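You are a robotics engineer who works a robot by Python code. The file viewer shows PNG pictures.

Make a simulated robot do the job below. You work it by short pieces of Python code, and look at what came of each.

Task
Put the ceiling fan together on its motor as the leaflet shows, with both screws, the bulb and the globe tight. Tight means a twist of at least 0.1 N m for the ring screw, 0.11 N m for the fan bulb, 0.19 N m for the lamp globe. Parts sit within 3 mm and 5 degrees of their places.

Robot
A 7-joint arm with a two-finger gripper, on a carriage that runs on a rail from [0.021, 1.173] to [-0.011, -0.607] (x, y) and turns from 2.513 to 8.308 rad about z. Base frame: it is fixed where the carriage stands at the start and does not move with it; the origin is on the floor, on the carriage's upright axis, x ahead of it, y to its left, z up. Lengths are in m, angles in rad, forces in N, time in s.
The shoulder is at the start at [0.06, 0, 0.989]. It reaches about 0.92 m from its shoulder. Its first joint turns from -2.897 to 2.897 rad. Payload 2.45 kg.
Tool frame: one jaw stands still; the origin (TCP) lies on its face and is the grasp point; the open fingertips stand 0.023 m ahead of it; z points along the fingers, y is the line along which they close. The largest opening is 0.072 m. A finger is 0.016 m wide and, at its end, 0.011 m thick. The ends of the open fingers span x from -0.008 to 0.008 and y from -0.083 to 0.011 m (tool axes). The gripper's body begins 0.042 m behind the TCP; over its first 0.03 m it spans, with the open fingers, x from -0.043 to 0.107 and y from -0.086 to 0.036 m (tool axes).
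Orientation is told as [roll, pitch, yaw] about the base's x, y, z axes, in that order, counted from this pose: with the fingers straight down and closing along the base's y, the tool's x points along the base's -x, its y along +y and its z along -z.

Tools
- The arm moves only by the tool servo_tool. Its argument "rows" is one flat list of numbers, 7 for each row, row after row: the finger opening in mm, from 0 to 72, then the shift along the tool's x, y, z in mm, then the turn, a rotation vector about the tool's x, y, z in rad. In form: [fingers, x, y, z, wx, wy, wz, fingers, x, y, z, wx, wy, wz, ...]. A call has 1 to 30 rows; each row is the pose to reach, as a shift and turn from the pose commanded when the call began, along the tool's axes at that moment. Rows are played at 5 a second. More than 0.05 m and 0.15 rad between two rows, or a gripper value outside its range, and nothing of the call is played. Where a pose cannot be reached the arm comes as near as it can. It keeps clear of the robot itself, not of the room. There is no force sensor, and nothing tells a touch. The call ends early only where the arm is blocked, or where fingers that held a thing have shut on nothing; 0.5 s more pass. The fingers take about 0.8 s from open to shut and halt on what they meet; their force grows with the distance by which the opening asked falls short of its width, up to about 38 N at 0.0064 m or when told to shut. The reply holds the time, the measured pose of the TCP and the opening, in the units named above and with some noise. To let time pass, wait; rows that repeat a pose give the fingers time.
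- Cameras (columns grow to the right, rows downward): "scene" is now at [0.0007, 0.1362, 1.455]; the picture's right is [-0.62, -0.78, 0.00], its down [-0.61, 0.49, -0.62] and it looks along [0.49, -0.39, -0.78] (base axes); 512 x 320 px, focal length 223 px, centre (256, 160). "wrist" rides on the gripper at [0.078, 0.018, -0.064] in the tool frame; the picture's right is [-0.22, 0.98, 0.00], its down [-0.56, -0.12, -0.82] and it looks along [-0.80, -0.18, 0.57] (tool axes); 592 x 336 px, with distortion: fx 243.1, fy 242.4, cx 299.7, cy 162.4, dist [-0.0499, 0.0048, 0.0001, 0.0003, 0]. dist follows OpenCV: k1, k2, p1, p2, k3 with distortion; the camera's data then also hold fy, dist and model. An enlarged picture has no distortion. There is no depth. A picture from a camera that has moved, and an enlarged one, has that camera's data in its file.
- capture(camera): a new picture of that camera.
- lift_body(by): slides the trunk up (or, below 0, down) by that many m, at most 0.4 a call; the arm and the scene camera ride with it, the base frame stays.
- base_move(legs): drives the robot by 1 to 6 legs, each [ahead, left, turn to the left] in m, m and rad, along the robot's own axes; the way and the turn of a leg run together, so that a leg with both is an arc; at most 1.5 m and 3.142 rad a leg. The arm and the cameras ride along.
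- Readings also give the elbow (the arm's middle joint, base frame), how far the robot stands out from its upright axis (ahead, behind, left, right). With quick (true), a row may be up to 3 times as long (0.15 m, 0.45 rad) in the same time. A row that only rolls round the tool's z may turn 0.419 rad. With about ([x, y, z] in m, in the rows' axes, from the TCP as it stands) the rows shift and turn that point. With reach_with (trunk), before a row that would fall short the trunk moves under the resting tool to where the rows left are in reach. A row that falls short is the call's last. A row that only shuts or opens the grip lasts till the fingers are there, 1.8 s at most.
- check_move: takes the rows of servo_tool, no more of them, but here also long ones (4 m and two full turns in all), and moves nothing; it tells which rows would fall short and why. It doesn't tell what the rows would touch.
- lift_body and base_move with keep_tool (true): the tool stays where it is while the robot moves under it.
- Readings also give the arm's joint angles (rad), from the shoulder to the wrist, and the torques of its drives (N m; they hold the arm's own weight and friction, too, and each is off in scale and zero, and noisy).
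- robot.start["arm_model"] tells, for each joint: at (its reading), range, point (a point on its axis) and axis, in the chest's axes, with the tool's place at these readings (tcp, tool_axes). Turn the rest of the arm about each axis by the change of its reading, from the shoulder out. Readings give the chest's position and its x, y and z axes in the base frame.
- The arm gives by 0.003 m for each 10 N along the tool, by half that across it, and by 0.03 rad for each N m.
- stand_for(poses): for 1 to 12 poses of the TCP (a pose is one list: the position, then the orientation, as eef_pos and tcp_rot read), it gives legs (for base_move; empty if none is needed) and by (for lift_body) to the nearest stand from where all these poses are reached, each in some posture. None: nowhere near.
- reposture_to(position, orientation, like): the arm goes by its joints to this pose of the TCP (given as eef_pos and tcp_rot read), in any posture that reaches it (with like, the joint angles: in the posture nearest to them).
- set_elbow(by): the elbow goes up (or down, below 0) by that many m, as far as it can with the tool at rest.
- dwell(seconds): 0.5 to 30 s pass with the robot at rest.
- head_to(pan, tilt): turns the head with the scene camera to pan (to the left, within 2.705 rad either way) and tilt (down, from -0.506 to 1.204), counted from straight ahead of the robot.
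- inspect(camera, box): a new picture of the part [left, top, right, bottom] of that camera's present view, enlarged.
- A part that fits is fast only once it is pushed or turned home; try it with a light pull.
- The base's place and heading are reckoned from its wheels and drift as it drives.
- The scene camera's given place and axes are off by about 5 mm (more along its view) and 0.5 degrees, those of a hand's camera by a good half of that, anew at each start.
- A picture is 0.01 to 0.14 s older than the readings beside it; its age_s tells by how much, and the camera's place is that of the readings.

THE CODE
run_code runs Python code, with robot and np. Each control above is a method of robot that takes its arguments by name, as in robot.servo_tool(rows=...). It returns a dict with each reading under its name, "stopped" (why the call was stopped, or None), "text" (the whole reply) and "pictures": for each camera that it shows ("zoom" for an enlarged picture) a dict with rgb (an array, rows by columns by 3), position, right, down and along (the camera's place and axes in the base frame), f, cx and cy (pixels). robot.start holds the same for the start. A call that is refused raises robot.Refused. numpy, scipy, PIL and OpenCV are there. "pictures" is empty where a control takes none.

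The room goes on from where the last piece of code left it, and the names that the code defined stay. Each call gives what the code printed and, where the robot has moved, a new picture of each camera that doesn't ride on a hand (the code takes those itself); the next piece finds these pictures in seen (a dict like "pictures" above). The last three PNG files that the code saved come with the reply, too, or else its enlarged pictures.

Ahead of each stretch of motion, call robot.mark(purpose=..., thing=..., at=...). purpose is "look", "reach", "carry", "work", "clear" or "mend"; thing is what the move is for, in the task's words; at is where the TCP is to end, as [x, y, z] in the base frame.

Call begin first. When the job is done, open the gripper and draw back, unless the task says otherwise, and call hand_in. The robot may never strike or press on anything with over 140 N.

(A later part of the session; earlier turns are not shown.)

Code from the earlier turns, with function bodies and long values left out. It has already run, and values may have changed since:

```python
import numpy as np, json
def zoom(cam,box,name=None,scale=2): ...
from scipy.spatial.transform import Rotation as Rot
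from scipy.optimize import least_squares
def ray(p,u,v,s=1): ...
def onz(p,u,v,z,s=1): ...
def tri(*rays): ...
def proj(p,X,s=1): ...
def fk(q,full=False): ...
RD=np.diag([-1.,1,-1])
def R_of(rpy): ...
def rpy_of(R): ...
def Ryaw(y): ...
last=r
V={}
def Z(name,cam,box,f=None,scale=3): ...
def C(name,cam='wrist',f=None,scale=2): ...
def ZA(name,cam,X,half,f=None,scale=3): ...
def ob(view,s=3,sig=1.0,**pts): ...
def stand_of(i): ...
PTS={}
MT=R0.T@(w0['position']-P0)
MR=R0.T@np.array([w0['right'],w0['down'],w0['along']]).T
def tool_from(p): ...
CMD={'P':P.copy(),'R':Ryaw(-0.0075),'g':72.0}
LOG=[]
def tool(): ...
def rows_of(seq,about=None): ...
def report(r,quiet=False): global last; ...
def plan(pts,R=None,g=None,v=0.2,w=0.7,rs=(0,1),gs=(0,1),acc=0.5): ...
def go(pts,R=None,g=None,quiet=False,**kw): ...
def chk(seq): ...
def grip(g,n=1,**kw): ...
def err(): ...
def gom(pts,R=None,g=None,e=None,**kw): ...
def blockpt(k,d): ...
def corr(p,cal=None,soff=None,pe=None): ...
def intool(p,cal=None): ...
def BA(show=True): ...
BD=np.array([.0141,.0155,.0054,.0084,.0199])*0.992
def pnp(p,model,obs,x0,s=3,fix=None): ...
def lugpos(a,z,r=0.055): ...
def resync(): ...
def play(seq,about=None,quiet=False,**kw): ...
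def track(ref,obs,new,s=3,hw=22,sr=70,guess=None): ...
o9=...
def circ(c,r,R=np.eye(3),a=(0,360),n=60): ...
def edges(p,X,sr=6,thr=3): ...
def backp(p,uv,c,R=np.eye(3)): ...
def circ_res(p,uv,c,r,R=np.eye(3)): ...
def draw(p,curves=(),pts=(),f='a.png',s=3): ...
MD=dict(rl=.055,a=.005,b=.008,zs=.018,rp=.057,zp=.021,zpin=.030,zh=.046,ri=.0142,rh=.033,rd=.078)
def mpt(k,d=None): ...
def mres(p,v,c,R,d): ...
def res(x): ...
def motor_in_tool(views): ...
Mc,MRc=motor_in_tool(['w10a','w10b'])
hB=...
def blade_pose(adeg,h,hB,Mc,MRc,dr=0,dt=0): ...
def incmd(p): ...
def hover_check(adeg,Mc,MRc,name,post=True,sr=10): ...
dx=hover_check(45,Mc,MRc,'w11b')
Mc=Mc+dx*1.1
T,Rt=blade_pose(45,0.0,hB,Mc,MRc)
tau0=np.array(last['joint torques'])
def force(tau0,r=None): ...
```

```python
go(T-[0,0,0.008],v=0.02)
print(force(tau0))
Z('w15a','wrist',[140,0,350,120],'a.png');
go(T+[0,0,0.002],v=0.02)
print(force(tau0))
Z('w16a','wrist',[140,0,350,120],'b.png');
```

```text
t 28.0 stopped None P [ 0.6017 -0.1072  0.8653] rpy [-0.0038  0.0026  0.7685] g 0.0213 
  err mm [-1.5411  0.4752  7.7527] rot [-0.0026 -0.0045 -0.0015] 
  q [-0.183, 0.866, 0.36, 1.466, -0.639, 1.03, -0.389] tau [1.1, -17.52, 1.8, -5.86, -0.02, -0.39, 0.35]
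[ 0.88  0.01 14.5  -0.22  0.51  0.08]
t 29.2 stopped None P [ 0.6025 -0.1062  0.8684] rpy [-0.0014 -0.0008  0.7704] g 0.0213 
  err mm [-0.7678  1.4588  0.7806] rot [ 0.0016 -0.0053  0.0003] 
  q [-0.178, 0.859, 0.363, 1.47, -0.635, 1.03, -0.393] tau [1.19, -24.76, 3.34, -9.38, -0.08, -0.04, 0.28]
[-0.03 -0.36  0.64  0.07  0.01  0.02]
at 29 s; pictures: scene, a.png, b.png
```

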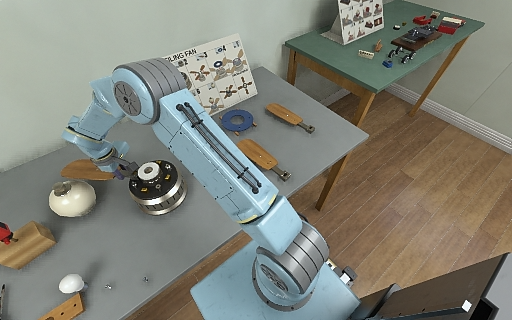

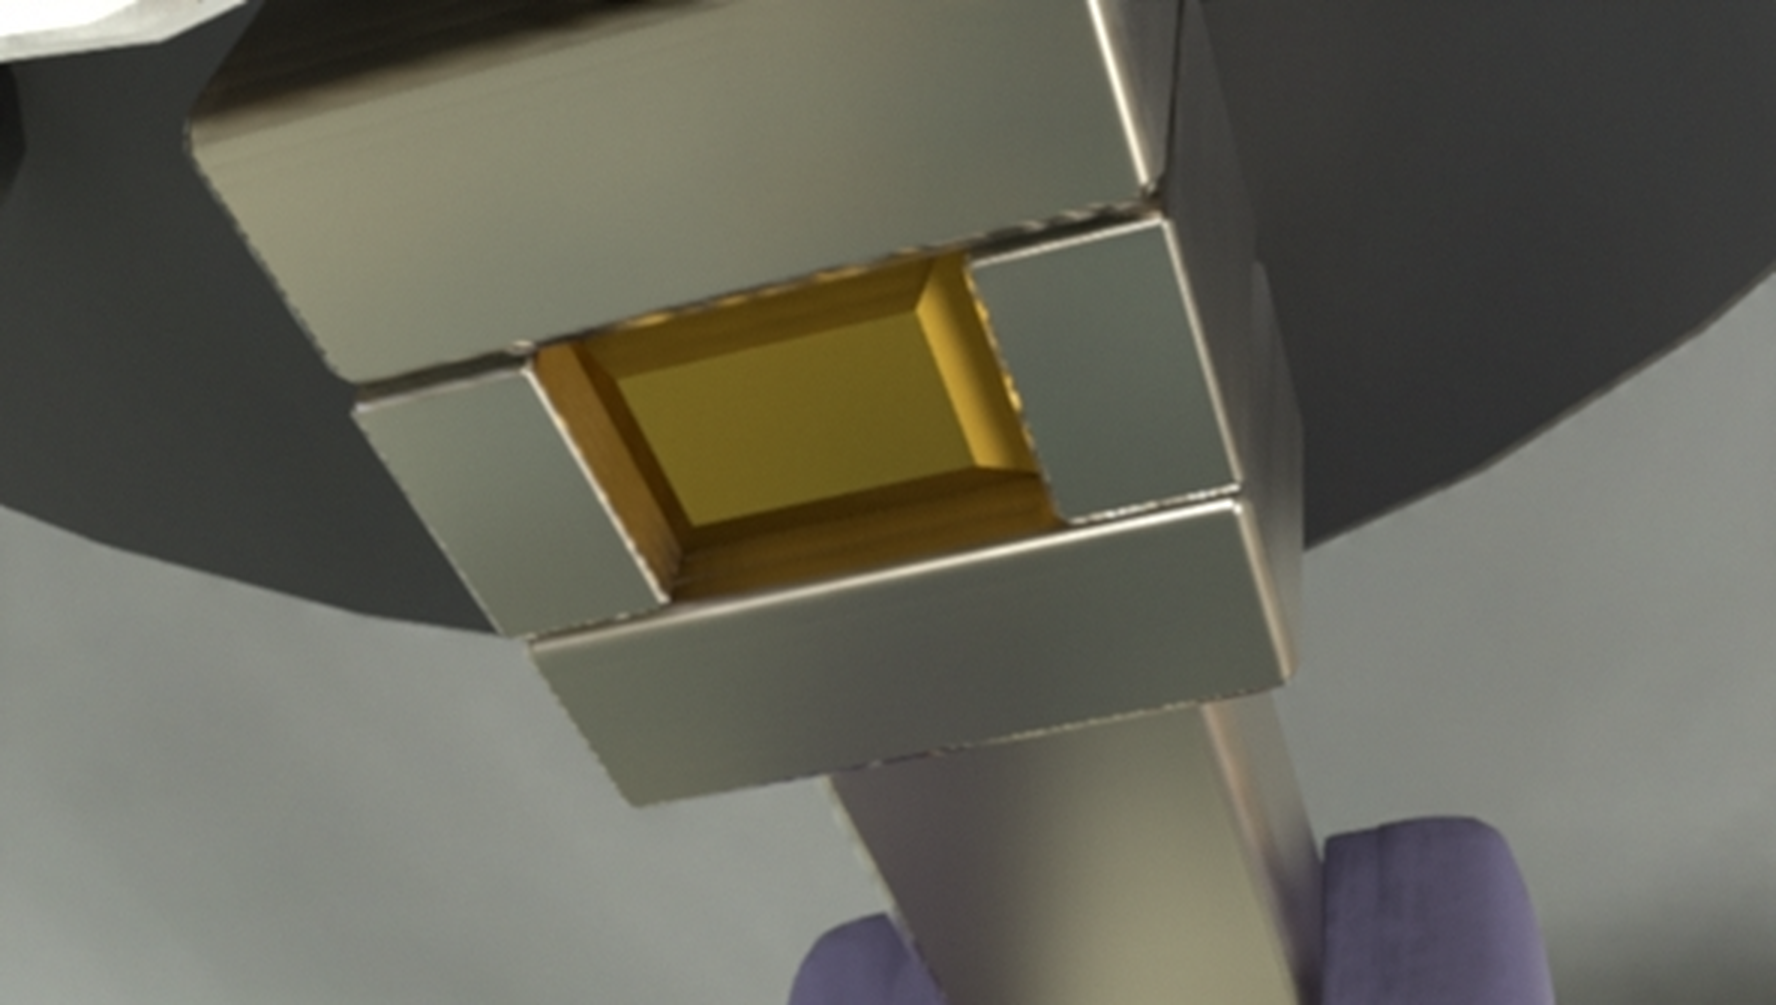

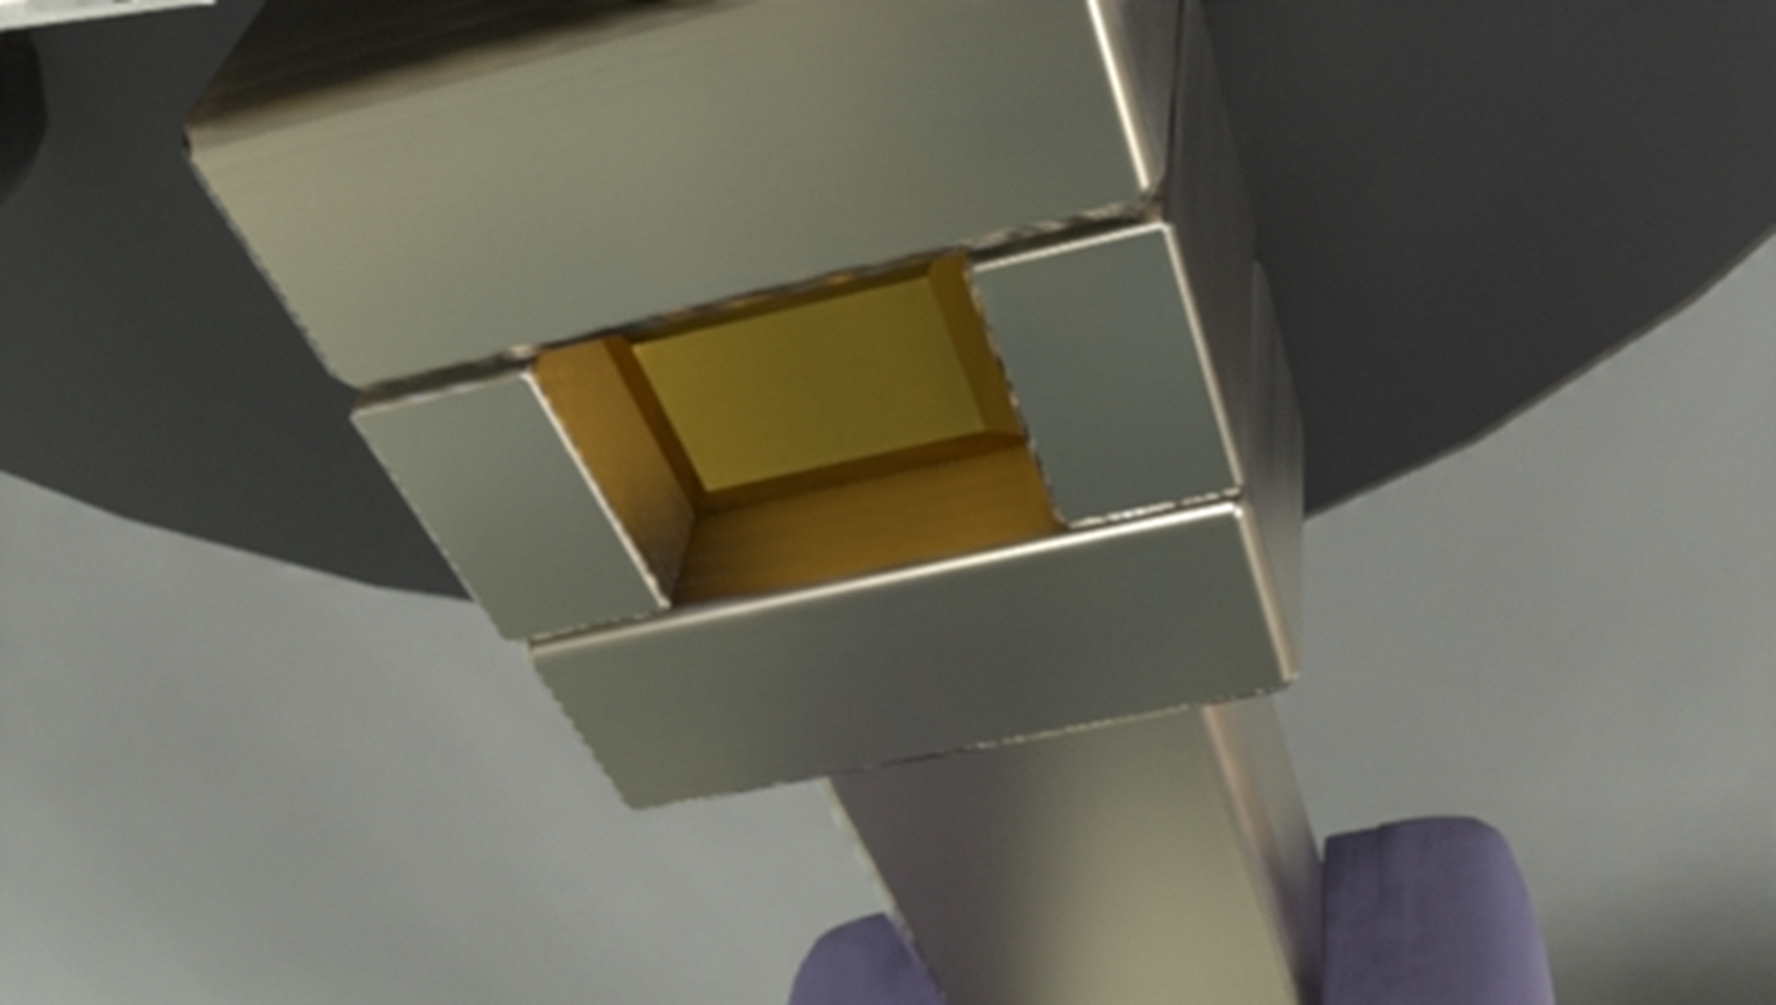

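```python
def inhand(name):
    o=track('w9a',o9,name,sr=25)
    d=np.array([np.subtract(o[k],o9[k]) for k in o]);m=np.median(d,0)
    o={k:o[k] for k,e in zip(list(o),d) if np.linalg.norm(e-m)<22}
    h,R,e=pnp(intool(V[name]),lambda k:blockpt(k,BD),o,([.045,-.012,.006],RD));print(len(o),'free',h,rpy_of(R),round(e,1))
    h2,R2,e=pnp(intool(V[name]),lambda k:blockpt(k,BD),o,([.045,-.012,.006],RD),fix=lambda c,R:Rot.from_matrix(R@RD).as_rotvec()/0.001);print('fixed',h2,rpy_of(R2),round(e,1))
    return h2
h=inhand('w16a');th=(hB[2]-h[2])/0.046;print(th)
pv=np.array([0,0,0.0175]);R2=Rt@Rot.from_rotvec([0,-th,0]).as_matrix();T2=T+Rt@pv-R2@pv-[0,0,0.001]
play(plan([T2],R2,v=0.02,w=0.15));print(force(tau0))
Z('w17a','wrist',[140,0,350,120],'a.png');
robot.mark(purpose='clear',thing='fan blade',at=(T+[0,0,0.05]).tolist())
grip(32)
Z('w18a','wrist',[140,0,350,120],'b.png');ZA('s18a','scene',lugpos(np.pi/4,0.015,0.14),0.12,'c.png');
```

```text
10 free [ 0.0459 -0.0112  0.0034] [-0.0201  0.0104 -0.0032] 4.2
fixed [ 0.0457 -0.0112  0.0037] [-0.003   0.0012  0.0014] 4.3
0.027420695680826772
t 30.1 stopped None P [ 0.6011 -0.1073  0.865 ] rpy [ 0.0023 -0.0253  0.7703] g 0.0213 
  err mm [-1.7854  0.722   0.3657] rot [ 0.0022 -0.0006  0.0003] 
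  q [-0.166, 0.853, 0.372, 1.494, -0.623, 0.983, -0.38] tau [1.57, -24.17, 2.8, -7.6, 0.06, 0.32, 0.39]
[ 4.36  2.02  1.98 -0.2   0.47  0.13]
t 30.6 stopped None P [ 0.6009 -0.1078  0.8622] rpy [ 0.0018 -0.0234  0.7695] g 0.0322 
  err mm [-2.0168  0.1639 -2.3819] rot [ 0.0005  0.0004 -0.0005] 
  q [-0.168, 0.855, 0.372, 1.492, -0.625, 0.984, -0.38] tau [1.95, -24.87, 3.37, -8.39, 0.01, -0.17, 0.35]
at 31 s; pictures: scene, a.png, b.png, c.png
```

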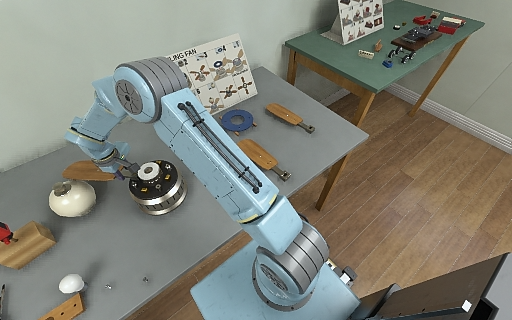

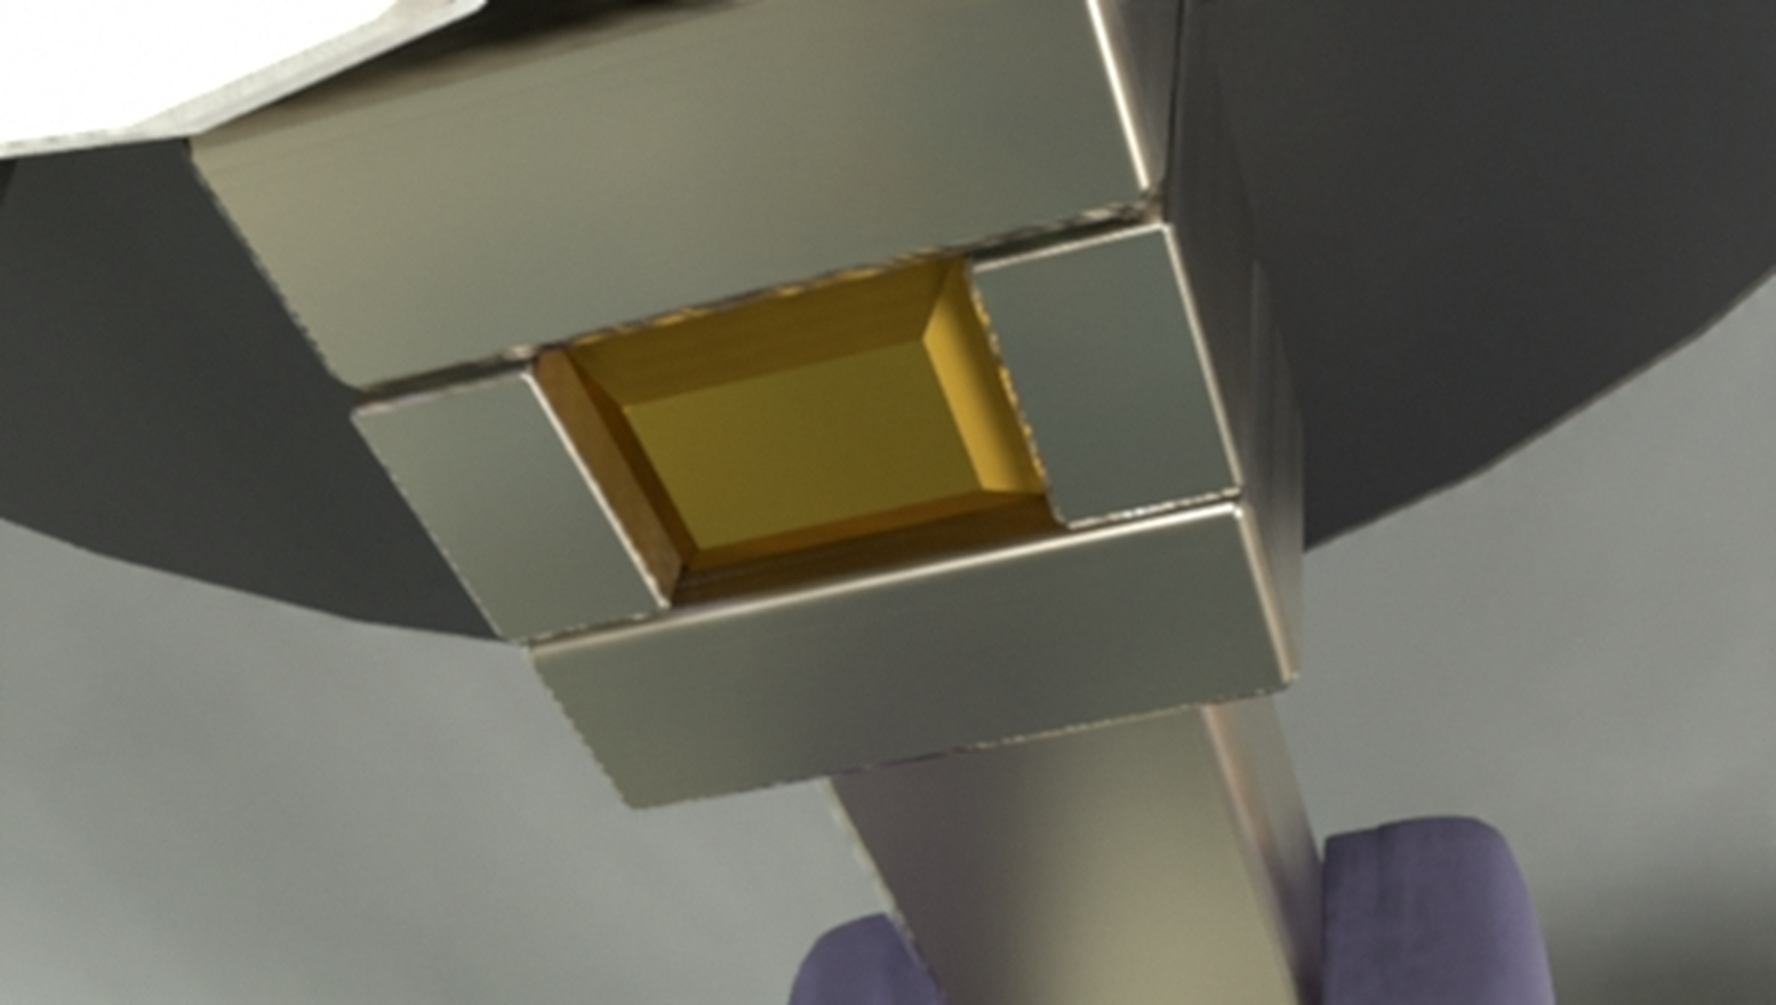

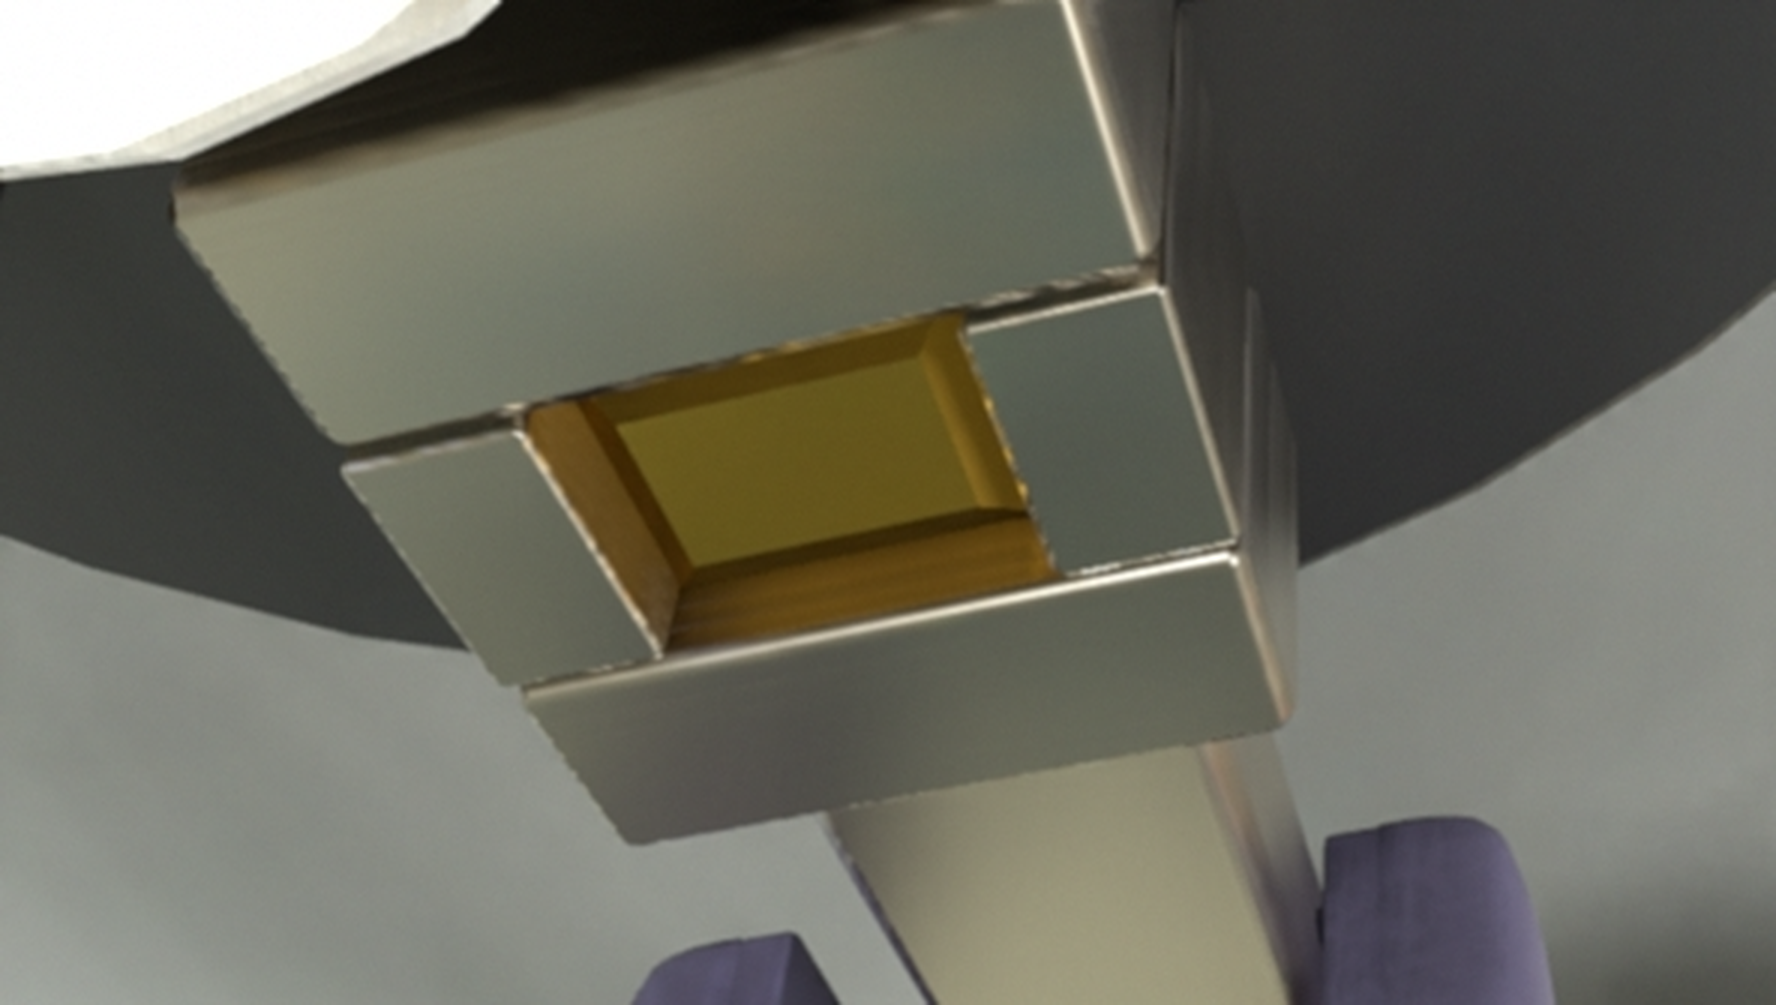

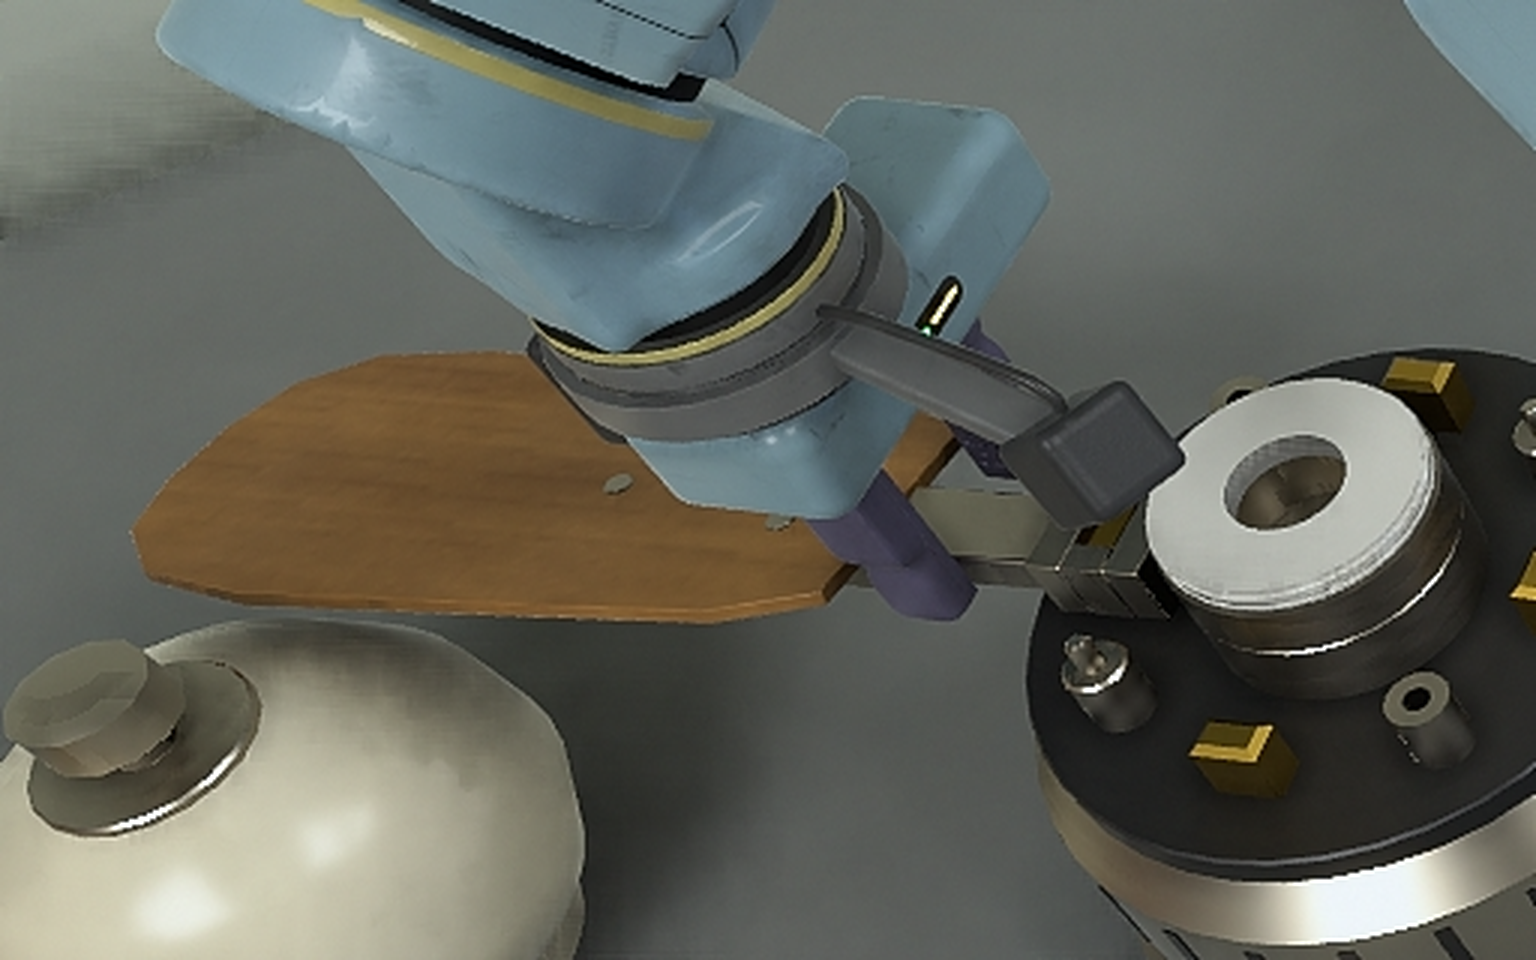

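```python
for i in range(-10,0):
    r,Pm,Rm,Pc,Rc=LOG[i];print(i,np.round((np.array(r['eef_pos'])-Pc)*1e3,1),np.round((Pm-Pc)*1e3,1),np.round(Rot.from_matrix(R_of(r['tcp_rot'])@Rc.T).as_rotvec()*1e3,1),np.round(Rot.from_matrix(Rm@Rc.T).as_rotvec()*1e3,1))
d=np.array([np.concatenate([Rm.T@(np.array(r['eef_pos'])-Pm),Rot.from_matrix(Rm.T@R_of(r['tcp_rot'])).as_rotvec()]) for r,Pm,Rm,_,_ in LOG]);print('eef in cam-tool',d.mean(0)*1e3,d.std(0)*1e3)
LEV=Rot.from_rotvec([0,0.003,0]).as_matrix()
def Rl_(y): return LEV@Ryaw(y)
def blade_yaw(n): 
    d=PTS[n+'t']-PTS[n+'h'];return np.arctan2(d[1],d[0])
print([(PTS[n+'h'],blade_yaw(n)) for n in('b1','b2','b4')])
Rg=Rl_(blade_yaw('b4'));H=PTS['b4h']*[1,1,0]+[0.001,0,0.760];T=H-Rg@[0.0455,-0.0145,0.006]+[0,0,0.024]
P=CMD['P'];dy=CMD['R']@[0.001,0.003,0]
seq=plan([P+dy,P+dy+[0,0,0.03],P+[0,0,0.085],[0.53,-0.45,0.95],T+[0,0,0.1],T],Rg,rs=(0.06,0.9),v=0.22,acc=0.7)
chk(seq)
```

```text
-10 [-0.1 -0.7 -3.1] [-0.4  1.3  1.2] [ 0.3  3.9 -1. ] [-0.1  2.4  0.7]
-9 [-0.7 -1.9 -1.9] [-2.8 -1.1 -0. ] [-2.2 -2.1 -0.4] [-2.  -4.1 -1.6]
-8 [-0.9  0.1 -1.5] [-1.  -0.  -1.1] [ 0.6 -3.7 -2. ] [ 1.4 -6.  -0.9]
-7 [-1.4  0.1 -1.8] [-1.9  0.4  1.1] [ 0.6 -3.7 -2. ] [ 0.5 -5.8 -2.1]
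-6 [-1.4  0.2  0.7] [-1.1  0.1  2.5] [-2.2 -0.9 -1. ] [-2.6 -4.  -1.6]
-5 [-1.4 -1.2 -2. ] [-1.5  0.1 -0.1] [-0.1 -3.  -2. ] [ 1.3 -5.  -2. ]
-4 [-0.3  0.1  5.6] [-1.5  0.5  7.8] [-4.4 -3.  -3. ] [-2.6 -4.5 -1.5]
-3 [-0.6 -0.3 -1.1] [-0.8  1.5  0.8] [-1.6 -4.4 -2. ] [ 1.6 -5.3  0.3]
-2 [-0.7  0.2 -0.2] [-1.8  0.7  0.4] [1.1 1.5 0. ] [ 2.2 -0.6  0.3]
-1 [-1.6 -0.4 -2.2] [-2.   0.2 -2.4] [-0.3  2.9 -2. ] [ 0.5  0.4 -0.5]
eef in cam-tool [ 0.0124 -1.154   1.5248 -0.6585  2.2303  1.0492] [0.5448 0.7537 1.1259 0.9077 0.6604 1.2998]
[(array([ 0.3246, -0.3932,  0.7599]), np.float64(-0.12158649096345588)), (array([ 0.3054, -0.5835,  0.76  ]), np.float64(0.08567804465711072)), (array([ 0.4224, -0.8525,  0.7589]), np.float64(0.13067256758470652))]
24 every row is in reach
at 31 s; pictures: scene
```

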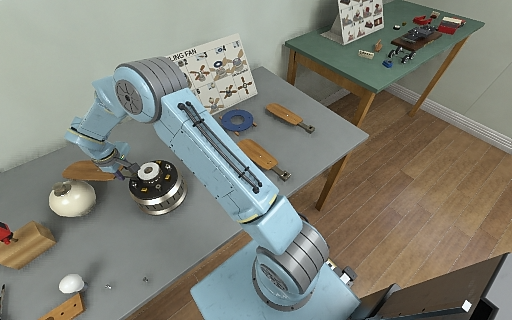

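```python
robot.mark(purpose='reach',thing='fan blade',at=(T-[0,0,0.024]).tolist())
seq=[(P+dy,CMD['R'],32)]+seq[1:] if np.linalg.norm(seq[0][0]-P)<0.004 else [(P+dy,CMD['R'],32)]+seq
play(seq)
dm=d.mean(0);Rd=Rot.from_rotvec(dm[3:]).as_matrix();MT=Rd.T@(MT-dm[:3]);MR=Rd.T@MR;print(MT,MR.T)
BA(False)
for k in ('sock','postA','postB','gk','dh','db','b1h','b2h','b4h'): print(k,PTS[k])
C('w19',f='a.png');Z('w19a','wrist',[140,0,350,120],'b.png');ZA('s19a','scene',lugpos(np.pi/4,0.015,0.14),0.12,'c.png');
```

```text
t 36.1 stopped None P [ 0.4659 -0.8314  0.7891] rpy [-0.0006  0.0051  0.1299] g 0.0322 
  err mm [-0.7341  0.855  -0.7702] rot [-0.0013  0.002  -0.0008] 
  q [0.963, 1.086, 0.182, 1.185, -0.492, 1.044, -1.159] tau [0.93, -27.8, 1.66, -9.25, -0.03, -0.21, 0.34]
[ 0.0785  0.0178 -0.0647] [[-0.2173  0.9761  0.0003]
 [-0.5595 -0.1244 -0.8194]
 [-0.7998 -0.1782  0.5731]]
wrist [-1.7711 -0.8479 -0.8634  0.0214  8.1233  1.8473] sd [0.5452 0.5302 1.2393 1.9968 1.9106 1.7643]
scene [ 0.7538  0.7042 -2.4254  7.0717 -4.8074  0.4708] sd [1.8145 1.7542 1.7656 2.3538 2.3524 2.3244]
{1: array([0., 0., 0.]), 0: array([-0.0014, -0.0006,  0.0016])} rms 0.523861847328493
sock [ 0.5365 -0.1879  0.8836]
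postA [ 0.4799 -0.187   0.8578]
postB [ 0.594  -0.189   0.8578]
gk [0.665  0.054  0.8723]
dh [0.6038 0.2103 0.8093]
db [0.5784 0.1528 0.74  ]
b1h [ 0.3247 -0.3941  0.7584]
b2h [ 0.3054 -0.5845  0.7586]
b4h [ 0.4221 -0.8537  0.7575]
at 36 s; pictures: scene, a.png, b.png, c.png
```

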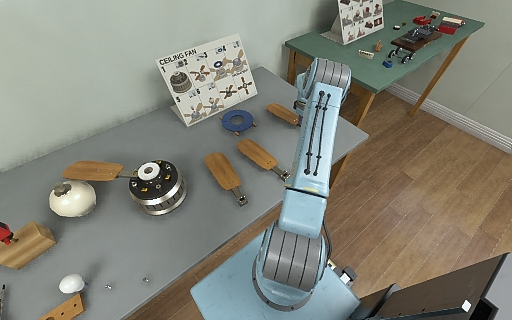

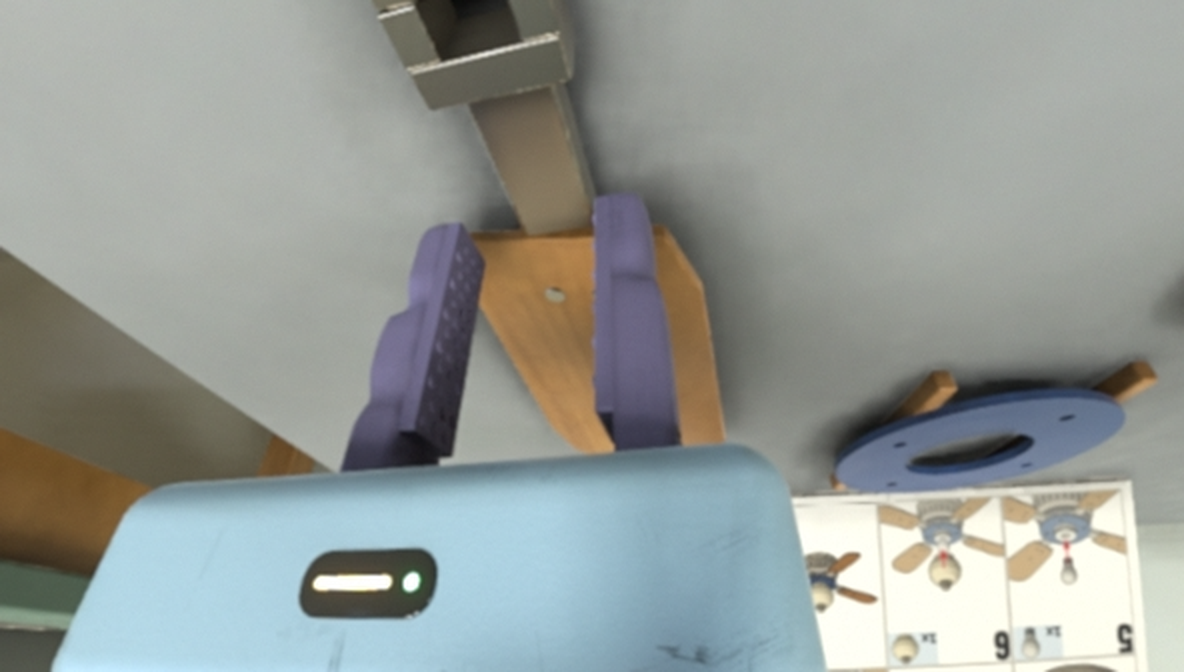

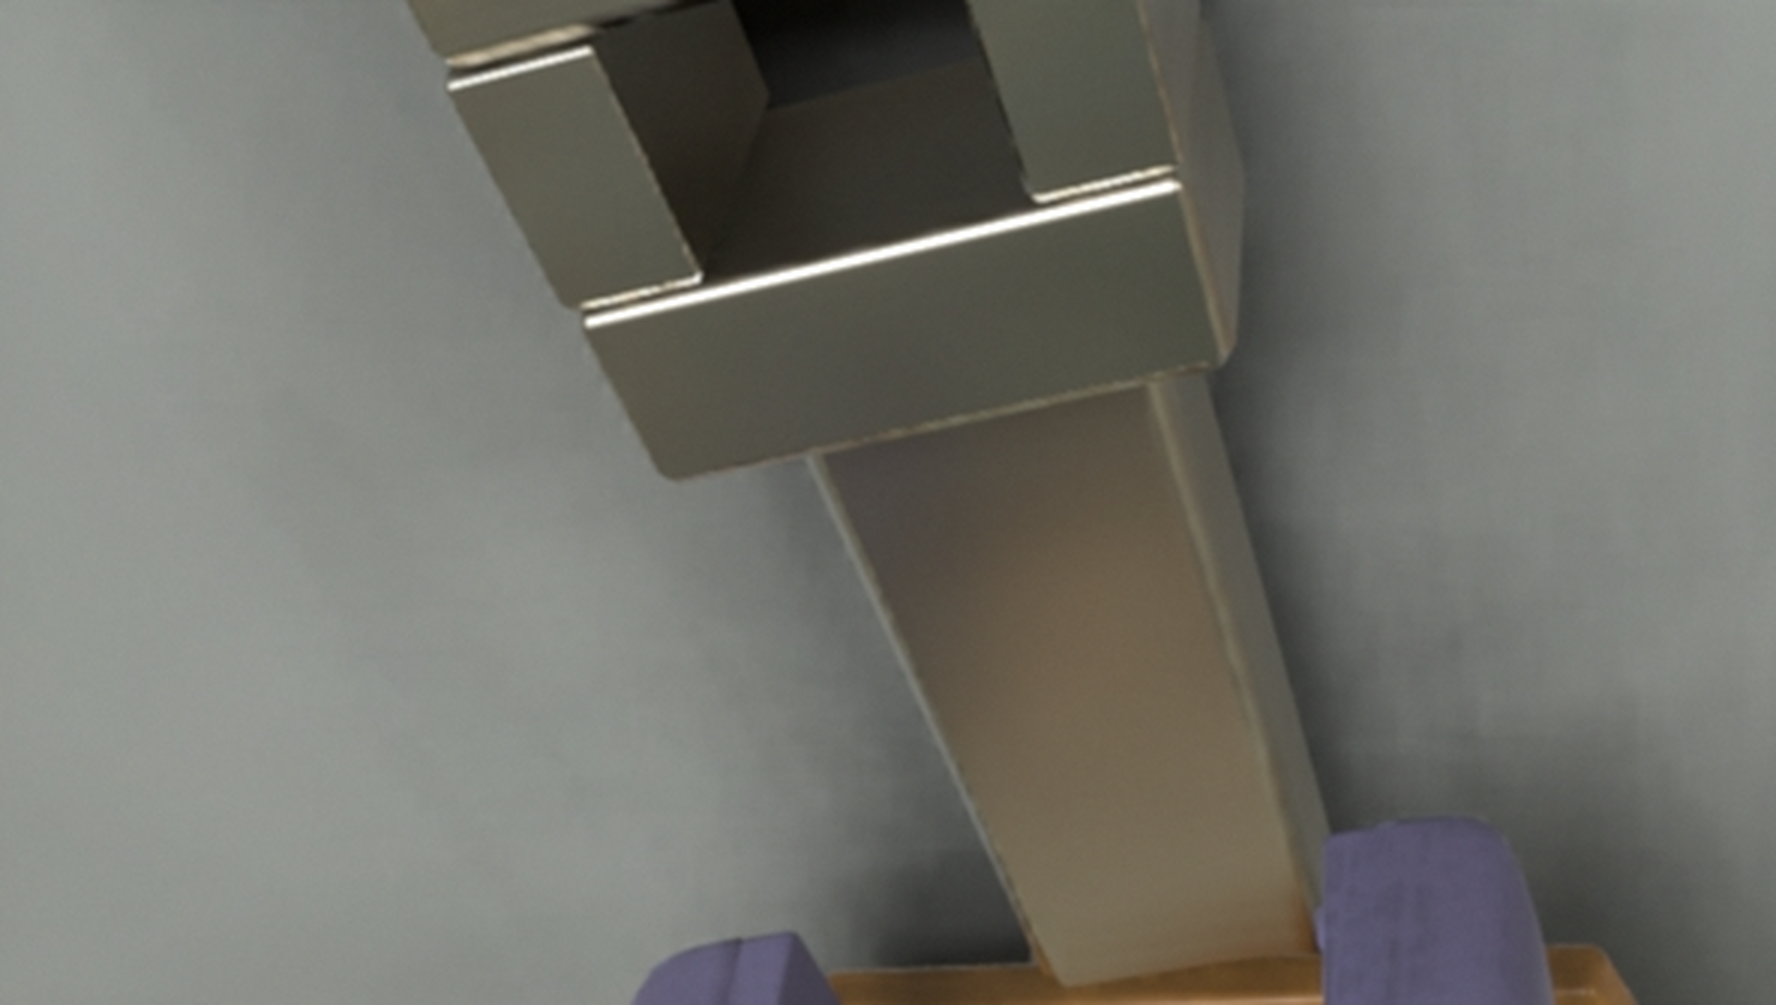

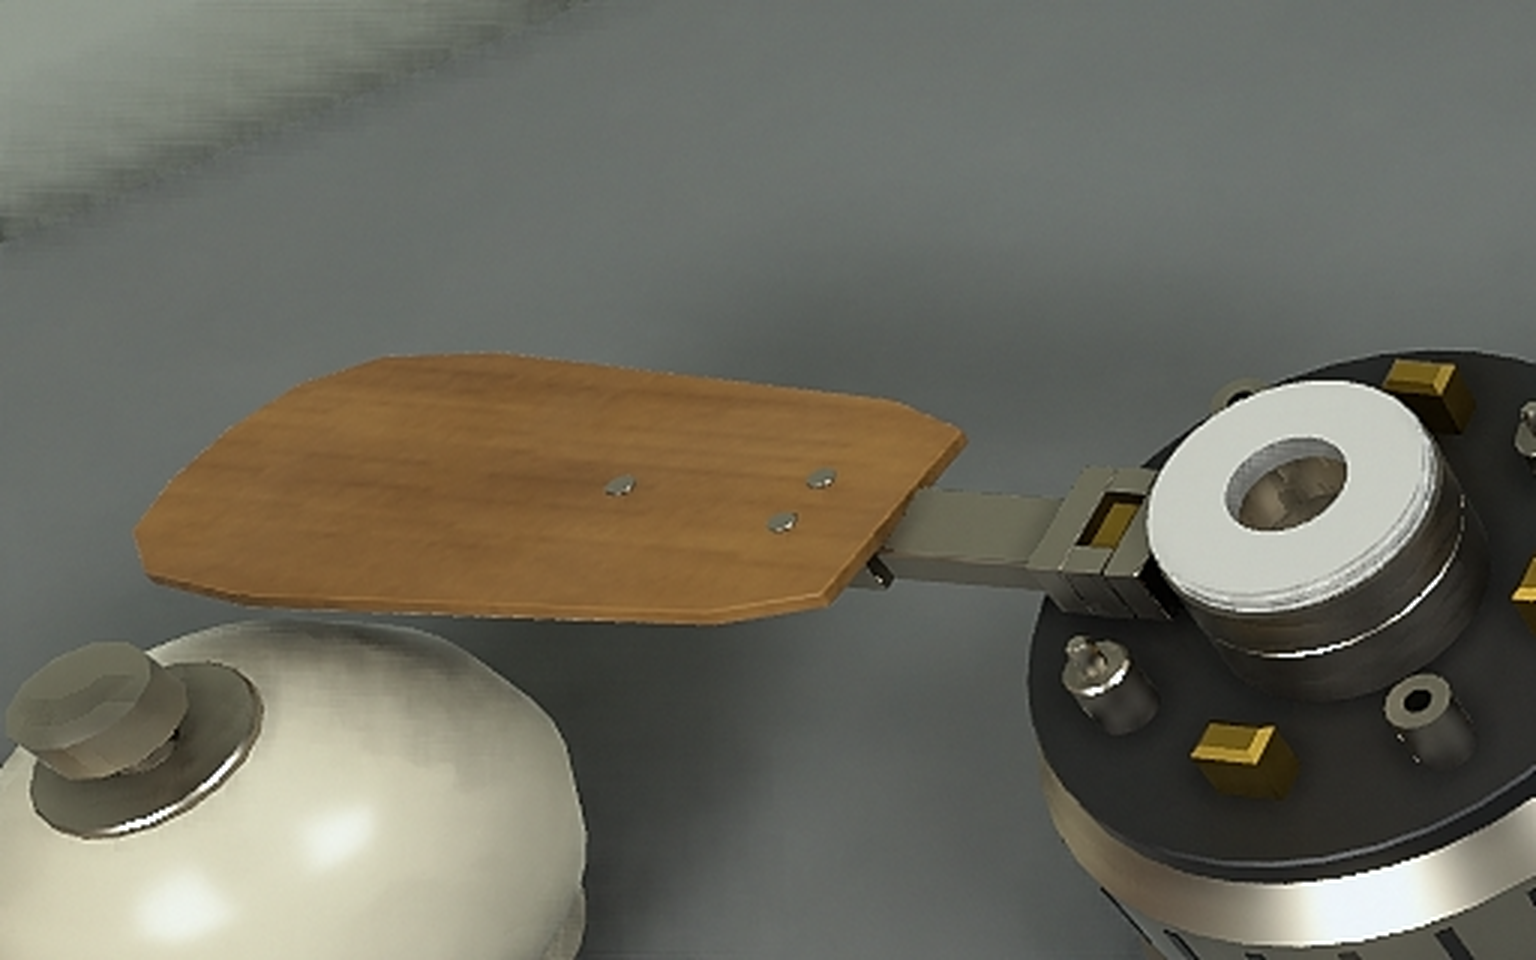

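```python
def blade_from(name,o,rivet=None):
    p=intool(V[name])
    h,Rh,e=pnp(p,lambda k:blockpt(k,BD),o,([.045,-.012,.03],RD),fix=lambda c,R:Rot.from_matrix(R@RD).as_rotvec()/[0.001,0.001,0.004]);print(h,rpy_of(Rh),e)
    return h,Rh
o19={'gw':(444,68),'gG':(590,33),'hw':(577,311),'hG':(704,284),'hH':(1034,207),'hW':(1183,173),'Lw':(667,483),'LW':(1223,366),'hGb':(771,106)}
h,Rh=blade_from('w19a',o19)
rv=onz(intool(V['w19']),555,295,h[2]+0.005,2);print('rivet',rv,(rv[1]+0.008-h[1])/(h[0]-rv[0]))
hB=inhand('w9a');rv=onz(intool(V['w9']),564,360,hB[2]+0.005,2);print('ref',rv,(rv[1]+0.008-hB[1])/(hB[0]-rv[0]))
def pick_blade(h,dyaw=0):
    Hc=CMD['P']+CMD['R']@h;Rg=Rot.from_rotvec([0,0,dyaw]).as_matrix()@CMD['R']
    T=Hc-Rg@[0.0458,hB[1],0.0052];s=Rg@[0,0.0033,0];print('move',(T-CMD['P'])*1e3)
    seq=plan([T+s+[0,0,0.018],T+s+[0,0,0.008],T+s+[0,0,0.001],T],Rg,v=0.04,acc=0.3,rs=(0,0.3))
    return seq+[(T,Rg,0)]
seq=pick_blade(h)
```

```text
[ 0.0465 -0.0145  0.03  ] [-0.0001 -0.0032  0.0106] 3.9974900720626536
rivet [-0.0386 -0.024   0.035 ] -0.018152378647983376
12 free [ 0.0462 -0.0111  0.005 ] [ 0.0082 -0.025   0.0036] 3.8
fixed [ 0.0462 -0.011   0.0048] [ 0.0014 -0.0072  0.0017] 4.5
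ref [-0.0389 -0.0201  0.0098] -0.012153286260914596
move [ -0.3698  -3.493  -24.7753]
at 36 s; pictures: none, as the robot has not moved
```

```python
play(pick_blade(h,-0.006))
Z('w20a','wrist',[140,0,350,120],'b.png');h2=inhand('w20a')
ok=abs(last['grip_width']-0.0213)<0.0006 and np.linalg.norm(h2-hB)<0.002
def carry_blade(adeg,h2,via,rot=None,rs=(0.12,0.85)):
    T,Rt=blade_pose(adeg,0.025,h2,Mc,MRc);P=CMD['P']
    robot.mark(purpose='carry',thing='fan blade',at=(T-[0,0,0.025]).tolist())
    return plan([P+[0,0,0.06],P+[0,0,0.15]]+via+[T+[0,0,0.065],T+[0,0,0.03],T],Rt,rs=rs,v=0.17,acc=0.9)
if ok:
    seq=carry_blade(-45,h2,[[0.52,-0.55,0.955]],rs=(0.3,0.9));chk(seq)
    print(np.array([np.concatenate([P,P+R@[-0.213,-0.011,0.01]]) for P,R,g in seq]))
```

```text
move [ -0.2691  -3.7573 -24.7753]
t 38.0 stopped None P [ 0.4651 -0.8364  0.764 ] rpy [-0.0013  0.0065  0.1267] g 0.0214 
  err mm [-1.2832 -0.4788 -1.1263] rot [-0.0021  0.0033  0.0021] 
  q [0.965, 1.131, 0.176, 1.164, -0.489, 1.012, -1.152] tau [1.15, -28.7, 1.91, -9.02, -0.01, -0.15, 0.32]
12 free [ 0.0453 -0.0111  0.005 ] [ 0.003  -0.0261  0.0051] 4.2
fixed [ 0.0454 -0.0111  0.0049] [-0.0004 -0.0076  0.0035] 4.8
28 every row is in reach
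[[ 0.4663 -0.836   0.7688  0.679  -0.8204  0.7581]
 [ 0.4663 -0.836   0.7798  0.679  -0.8204  0.7692]
 [ 0.4663 -0.836   0.7982  0.679  -0.8204  0.7875]
 [ 0.4663 -0.836   0.8239  0.679  -0.8204  0.8133]
 [ 0.4663 -0.836   0.8563  0.679  -0.8204  0.8457]
 [ 0.4676 -0.8294  0.8883  0.6803 -0.8138  0.8776]
 [ 0.4726 -0.8028  0.9076  0.6852 -0.7873  0.897 ]
 [ 0.4784 -0.7719  0.9191  0.6911 -0.7563  0.9085]
 [ 0.4844 -0.7399  0.927   0.6971 -0.7243  0.9164]
 [ 0.4905 -0.7074  0.9329  0.7036 -0.7015  0.9223]
 [ 0.4967 -0.6748  0.9375  0.7098 -0.6829  0.9269]
 [ 0.5033 -0.6422  0.9415  0.7154 -0.6643  0.9309]
 [ 0.5105 -0.6096  0.945   0.7207 -0.6456  0.9344]
 [ 0.5182 -0.5771  0.9479  0.7255 -0.6268  0.9373]
 [ 0.5263 -0.5446  0.9504  0.7299 -0.6079  0.9398]
 [ 0.5349 -0.5122  0.9523  0.7339 -0.5888  0.9418]
 [ 0.5439 -0.48    0.9538  0.7375 -0.5695  0.9433]
 [ 0.5534 -0.4478  0.9548  0.7406 -0.5498  0.9443]
 [ 0.5632 -0.4158  0.9553  0.7434 -0.5299  0.9449]
 [ 0.5734 -0.3838  0.9554  0.7457 -0.5095  0.945 ]
 [ 0.5837 -0.3519  0.955   0.7473 -0.4887  0.9446]
 [ 0.594  -0.32    0.9538  0.7483 -0.4672  0.9435]
 [ 0.6042 -0.2882  0.9514  0.7485 -0.4452  0.9411]
 [ 0.6139 -0.258   0.9453  0.7543 -0.4185  0.9351]
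 [ 0.6164 -0.2503  0.9239  0.7568 -0.4108  0.9137]
 [ 0.6164 -0.2503  0.9055  0.7568 -0.4108  0.8953]
 [ 0.6164 -0.2503  0.8945  0.7568 -0.4108  0.8842]
 [ 0.6164 -0.2503  0.8908  0.7568 -0.4108  0.8806]]
at 38 s; pictures: scene, b.png
```

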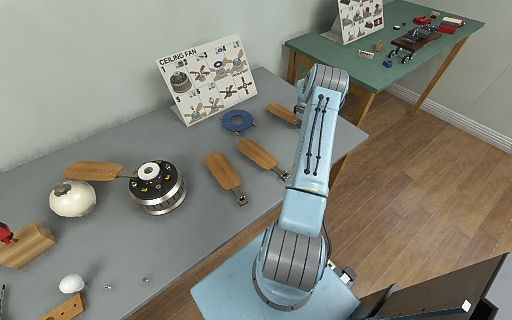

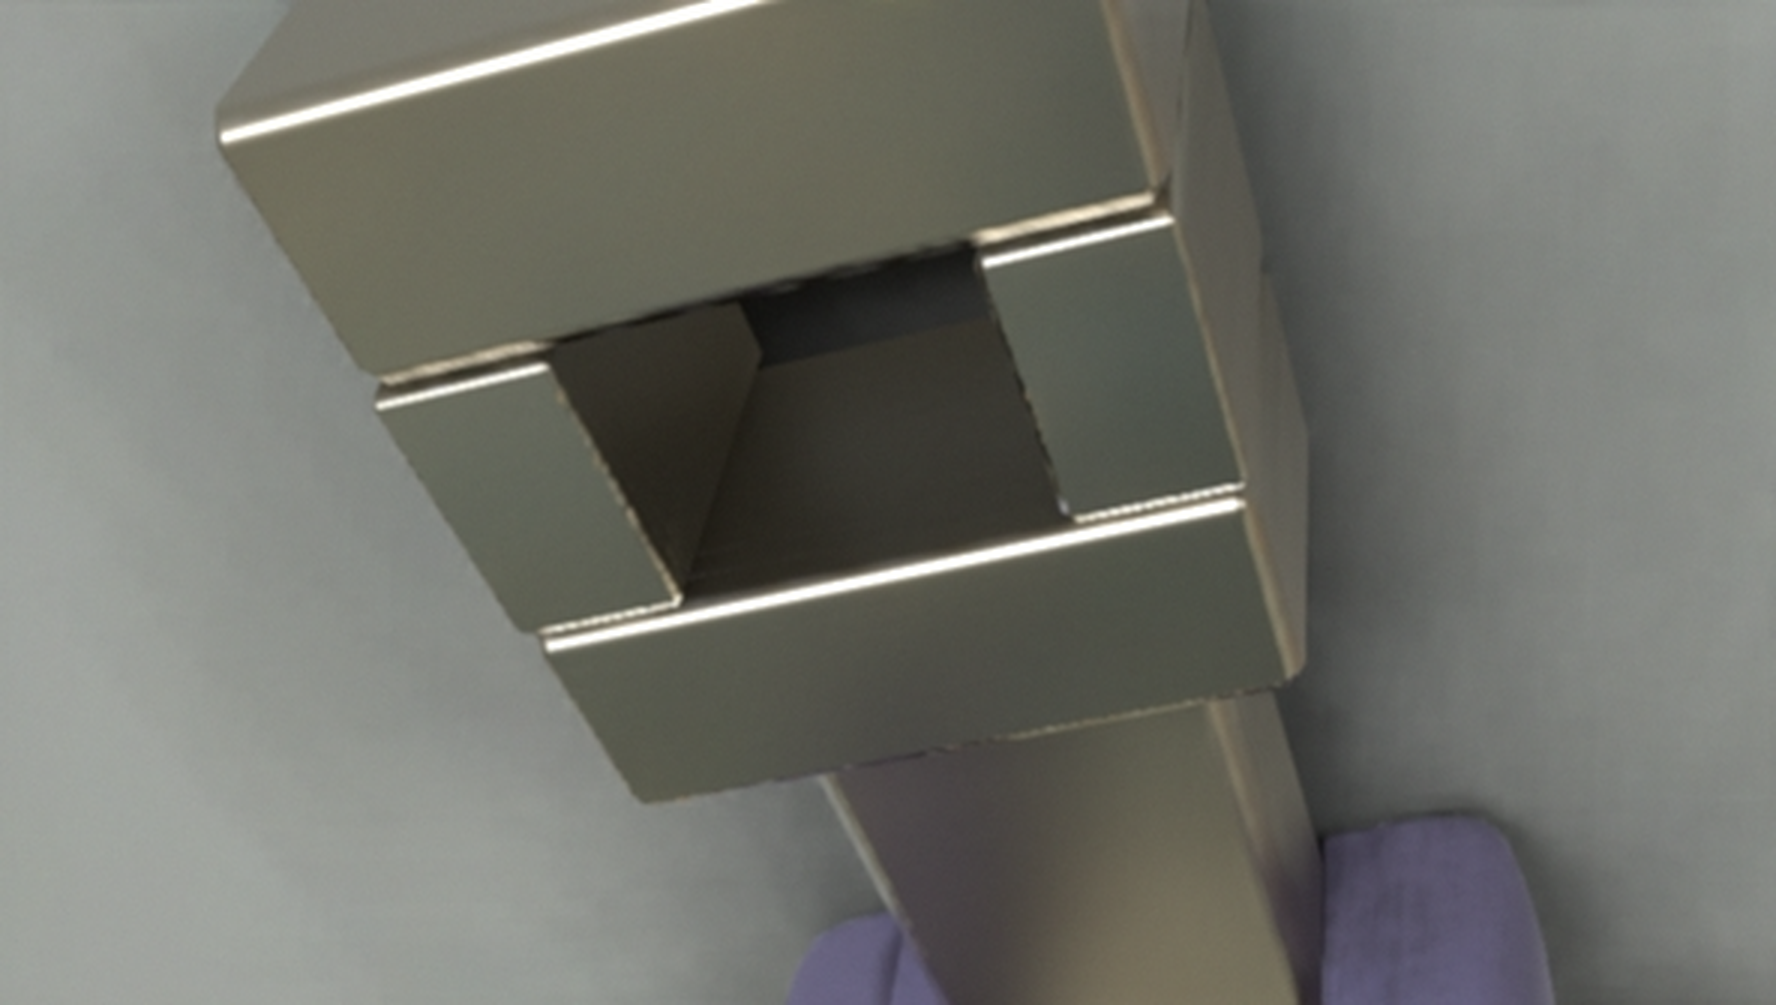

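```python
play(seq)
def hover_check(adeg,Mc,MRc,name,post=True,sr=14):
    z=Z(name,'wrist',[80,0,380,60]);p=incmd(z)
    pc=Rot.from_euler('z',adeg-45,degrees=True).apply([MD['rp'],0,MD['zp']])
    items=[(np.zeros(3),MD['rd'],(adeg-45,adeg-37)),(np.zeros(3),MD['rd'],(adeg+6,adeg+34))]
    if post: items.append((pc,0.0075,(adeg-80,adeg+90)))
    x=np.zeros(3)
    for it in (sr,4):
        Es=[edges(p,circ(Mc+x+MRc@c,r,MRc,a,30),it) for c,r,a in items]
        def res(x): return np.concatenate([circ_res(p,E,Mc+x+MRc@c,r,MRc) for (c,r,a),E in zip(items,Es) if len(E)]+[x/[.002,.002,.0007]])
        s=least_squares(res,x,x_scale=1e-3,loss='soft_l1',f_scale=0.5);x=s.x
    Rl=MRc@Rot.from_euler('z',adeg,degrees=True).as_matrix()
    print('motor shift (radial,tang,up) mm',Rl.T@s.x*1e3,'rms',np.sqrt(np.mean(s.fun**2)).round(2),[len(E) for E in Es])
    draw(p,[circ(Mc+s.x+MRc@c,r,MRc,(adeg-90,adeg+90) if r>0.05 else (0,360)) for c,r,a in items],Es)
    return s.x
Z('w21a','wrist',[140,0,350,120]);h2=inhand('w21a')
dx=hover_check(-45,Mc,MRc,'w21b')
ZA('s21a','scene',lugpos(-np.pi/4,0.025),0.04,'c.png');
```

```text
t 44.0 stopped None P [ 0.6153 -0.2503  0.8896] rpy [-0.0072  0.0053 -0.7986] g 0.0214 
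  err mm [-1.1181 -0.0081 -1.2098] rot [0.0008 0.0051 0.0022] 
  q [-0.127, 0.745, 0.035, 1.564, -0.293, 0.983, 0.703] tau [1.5, -24.47, 0.69, -9.29, -0.04, 0.11, 0.28]
11 free [ 0.0452 -0.0111  0.0051] [ 0.0095 -0.0261  0.003 ] 3.7
fixed [ 0.0453 -0.011   0.0048] [ 0.0018 -0.0074  0.0012] 4.5
motor shift (radial,tang,up) mm [-1.3535  1.0321  2.8231] rms 1.39 [30, 29, 27]
at 44 s; pictures: scene, a.png, c.png
```

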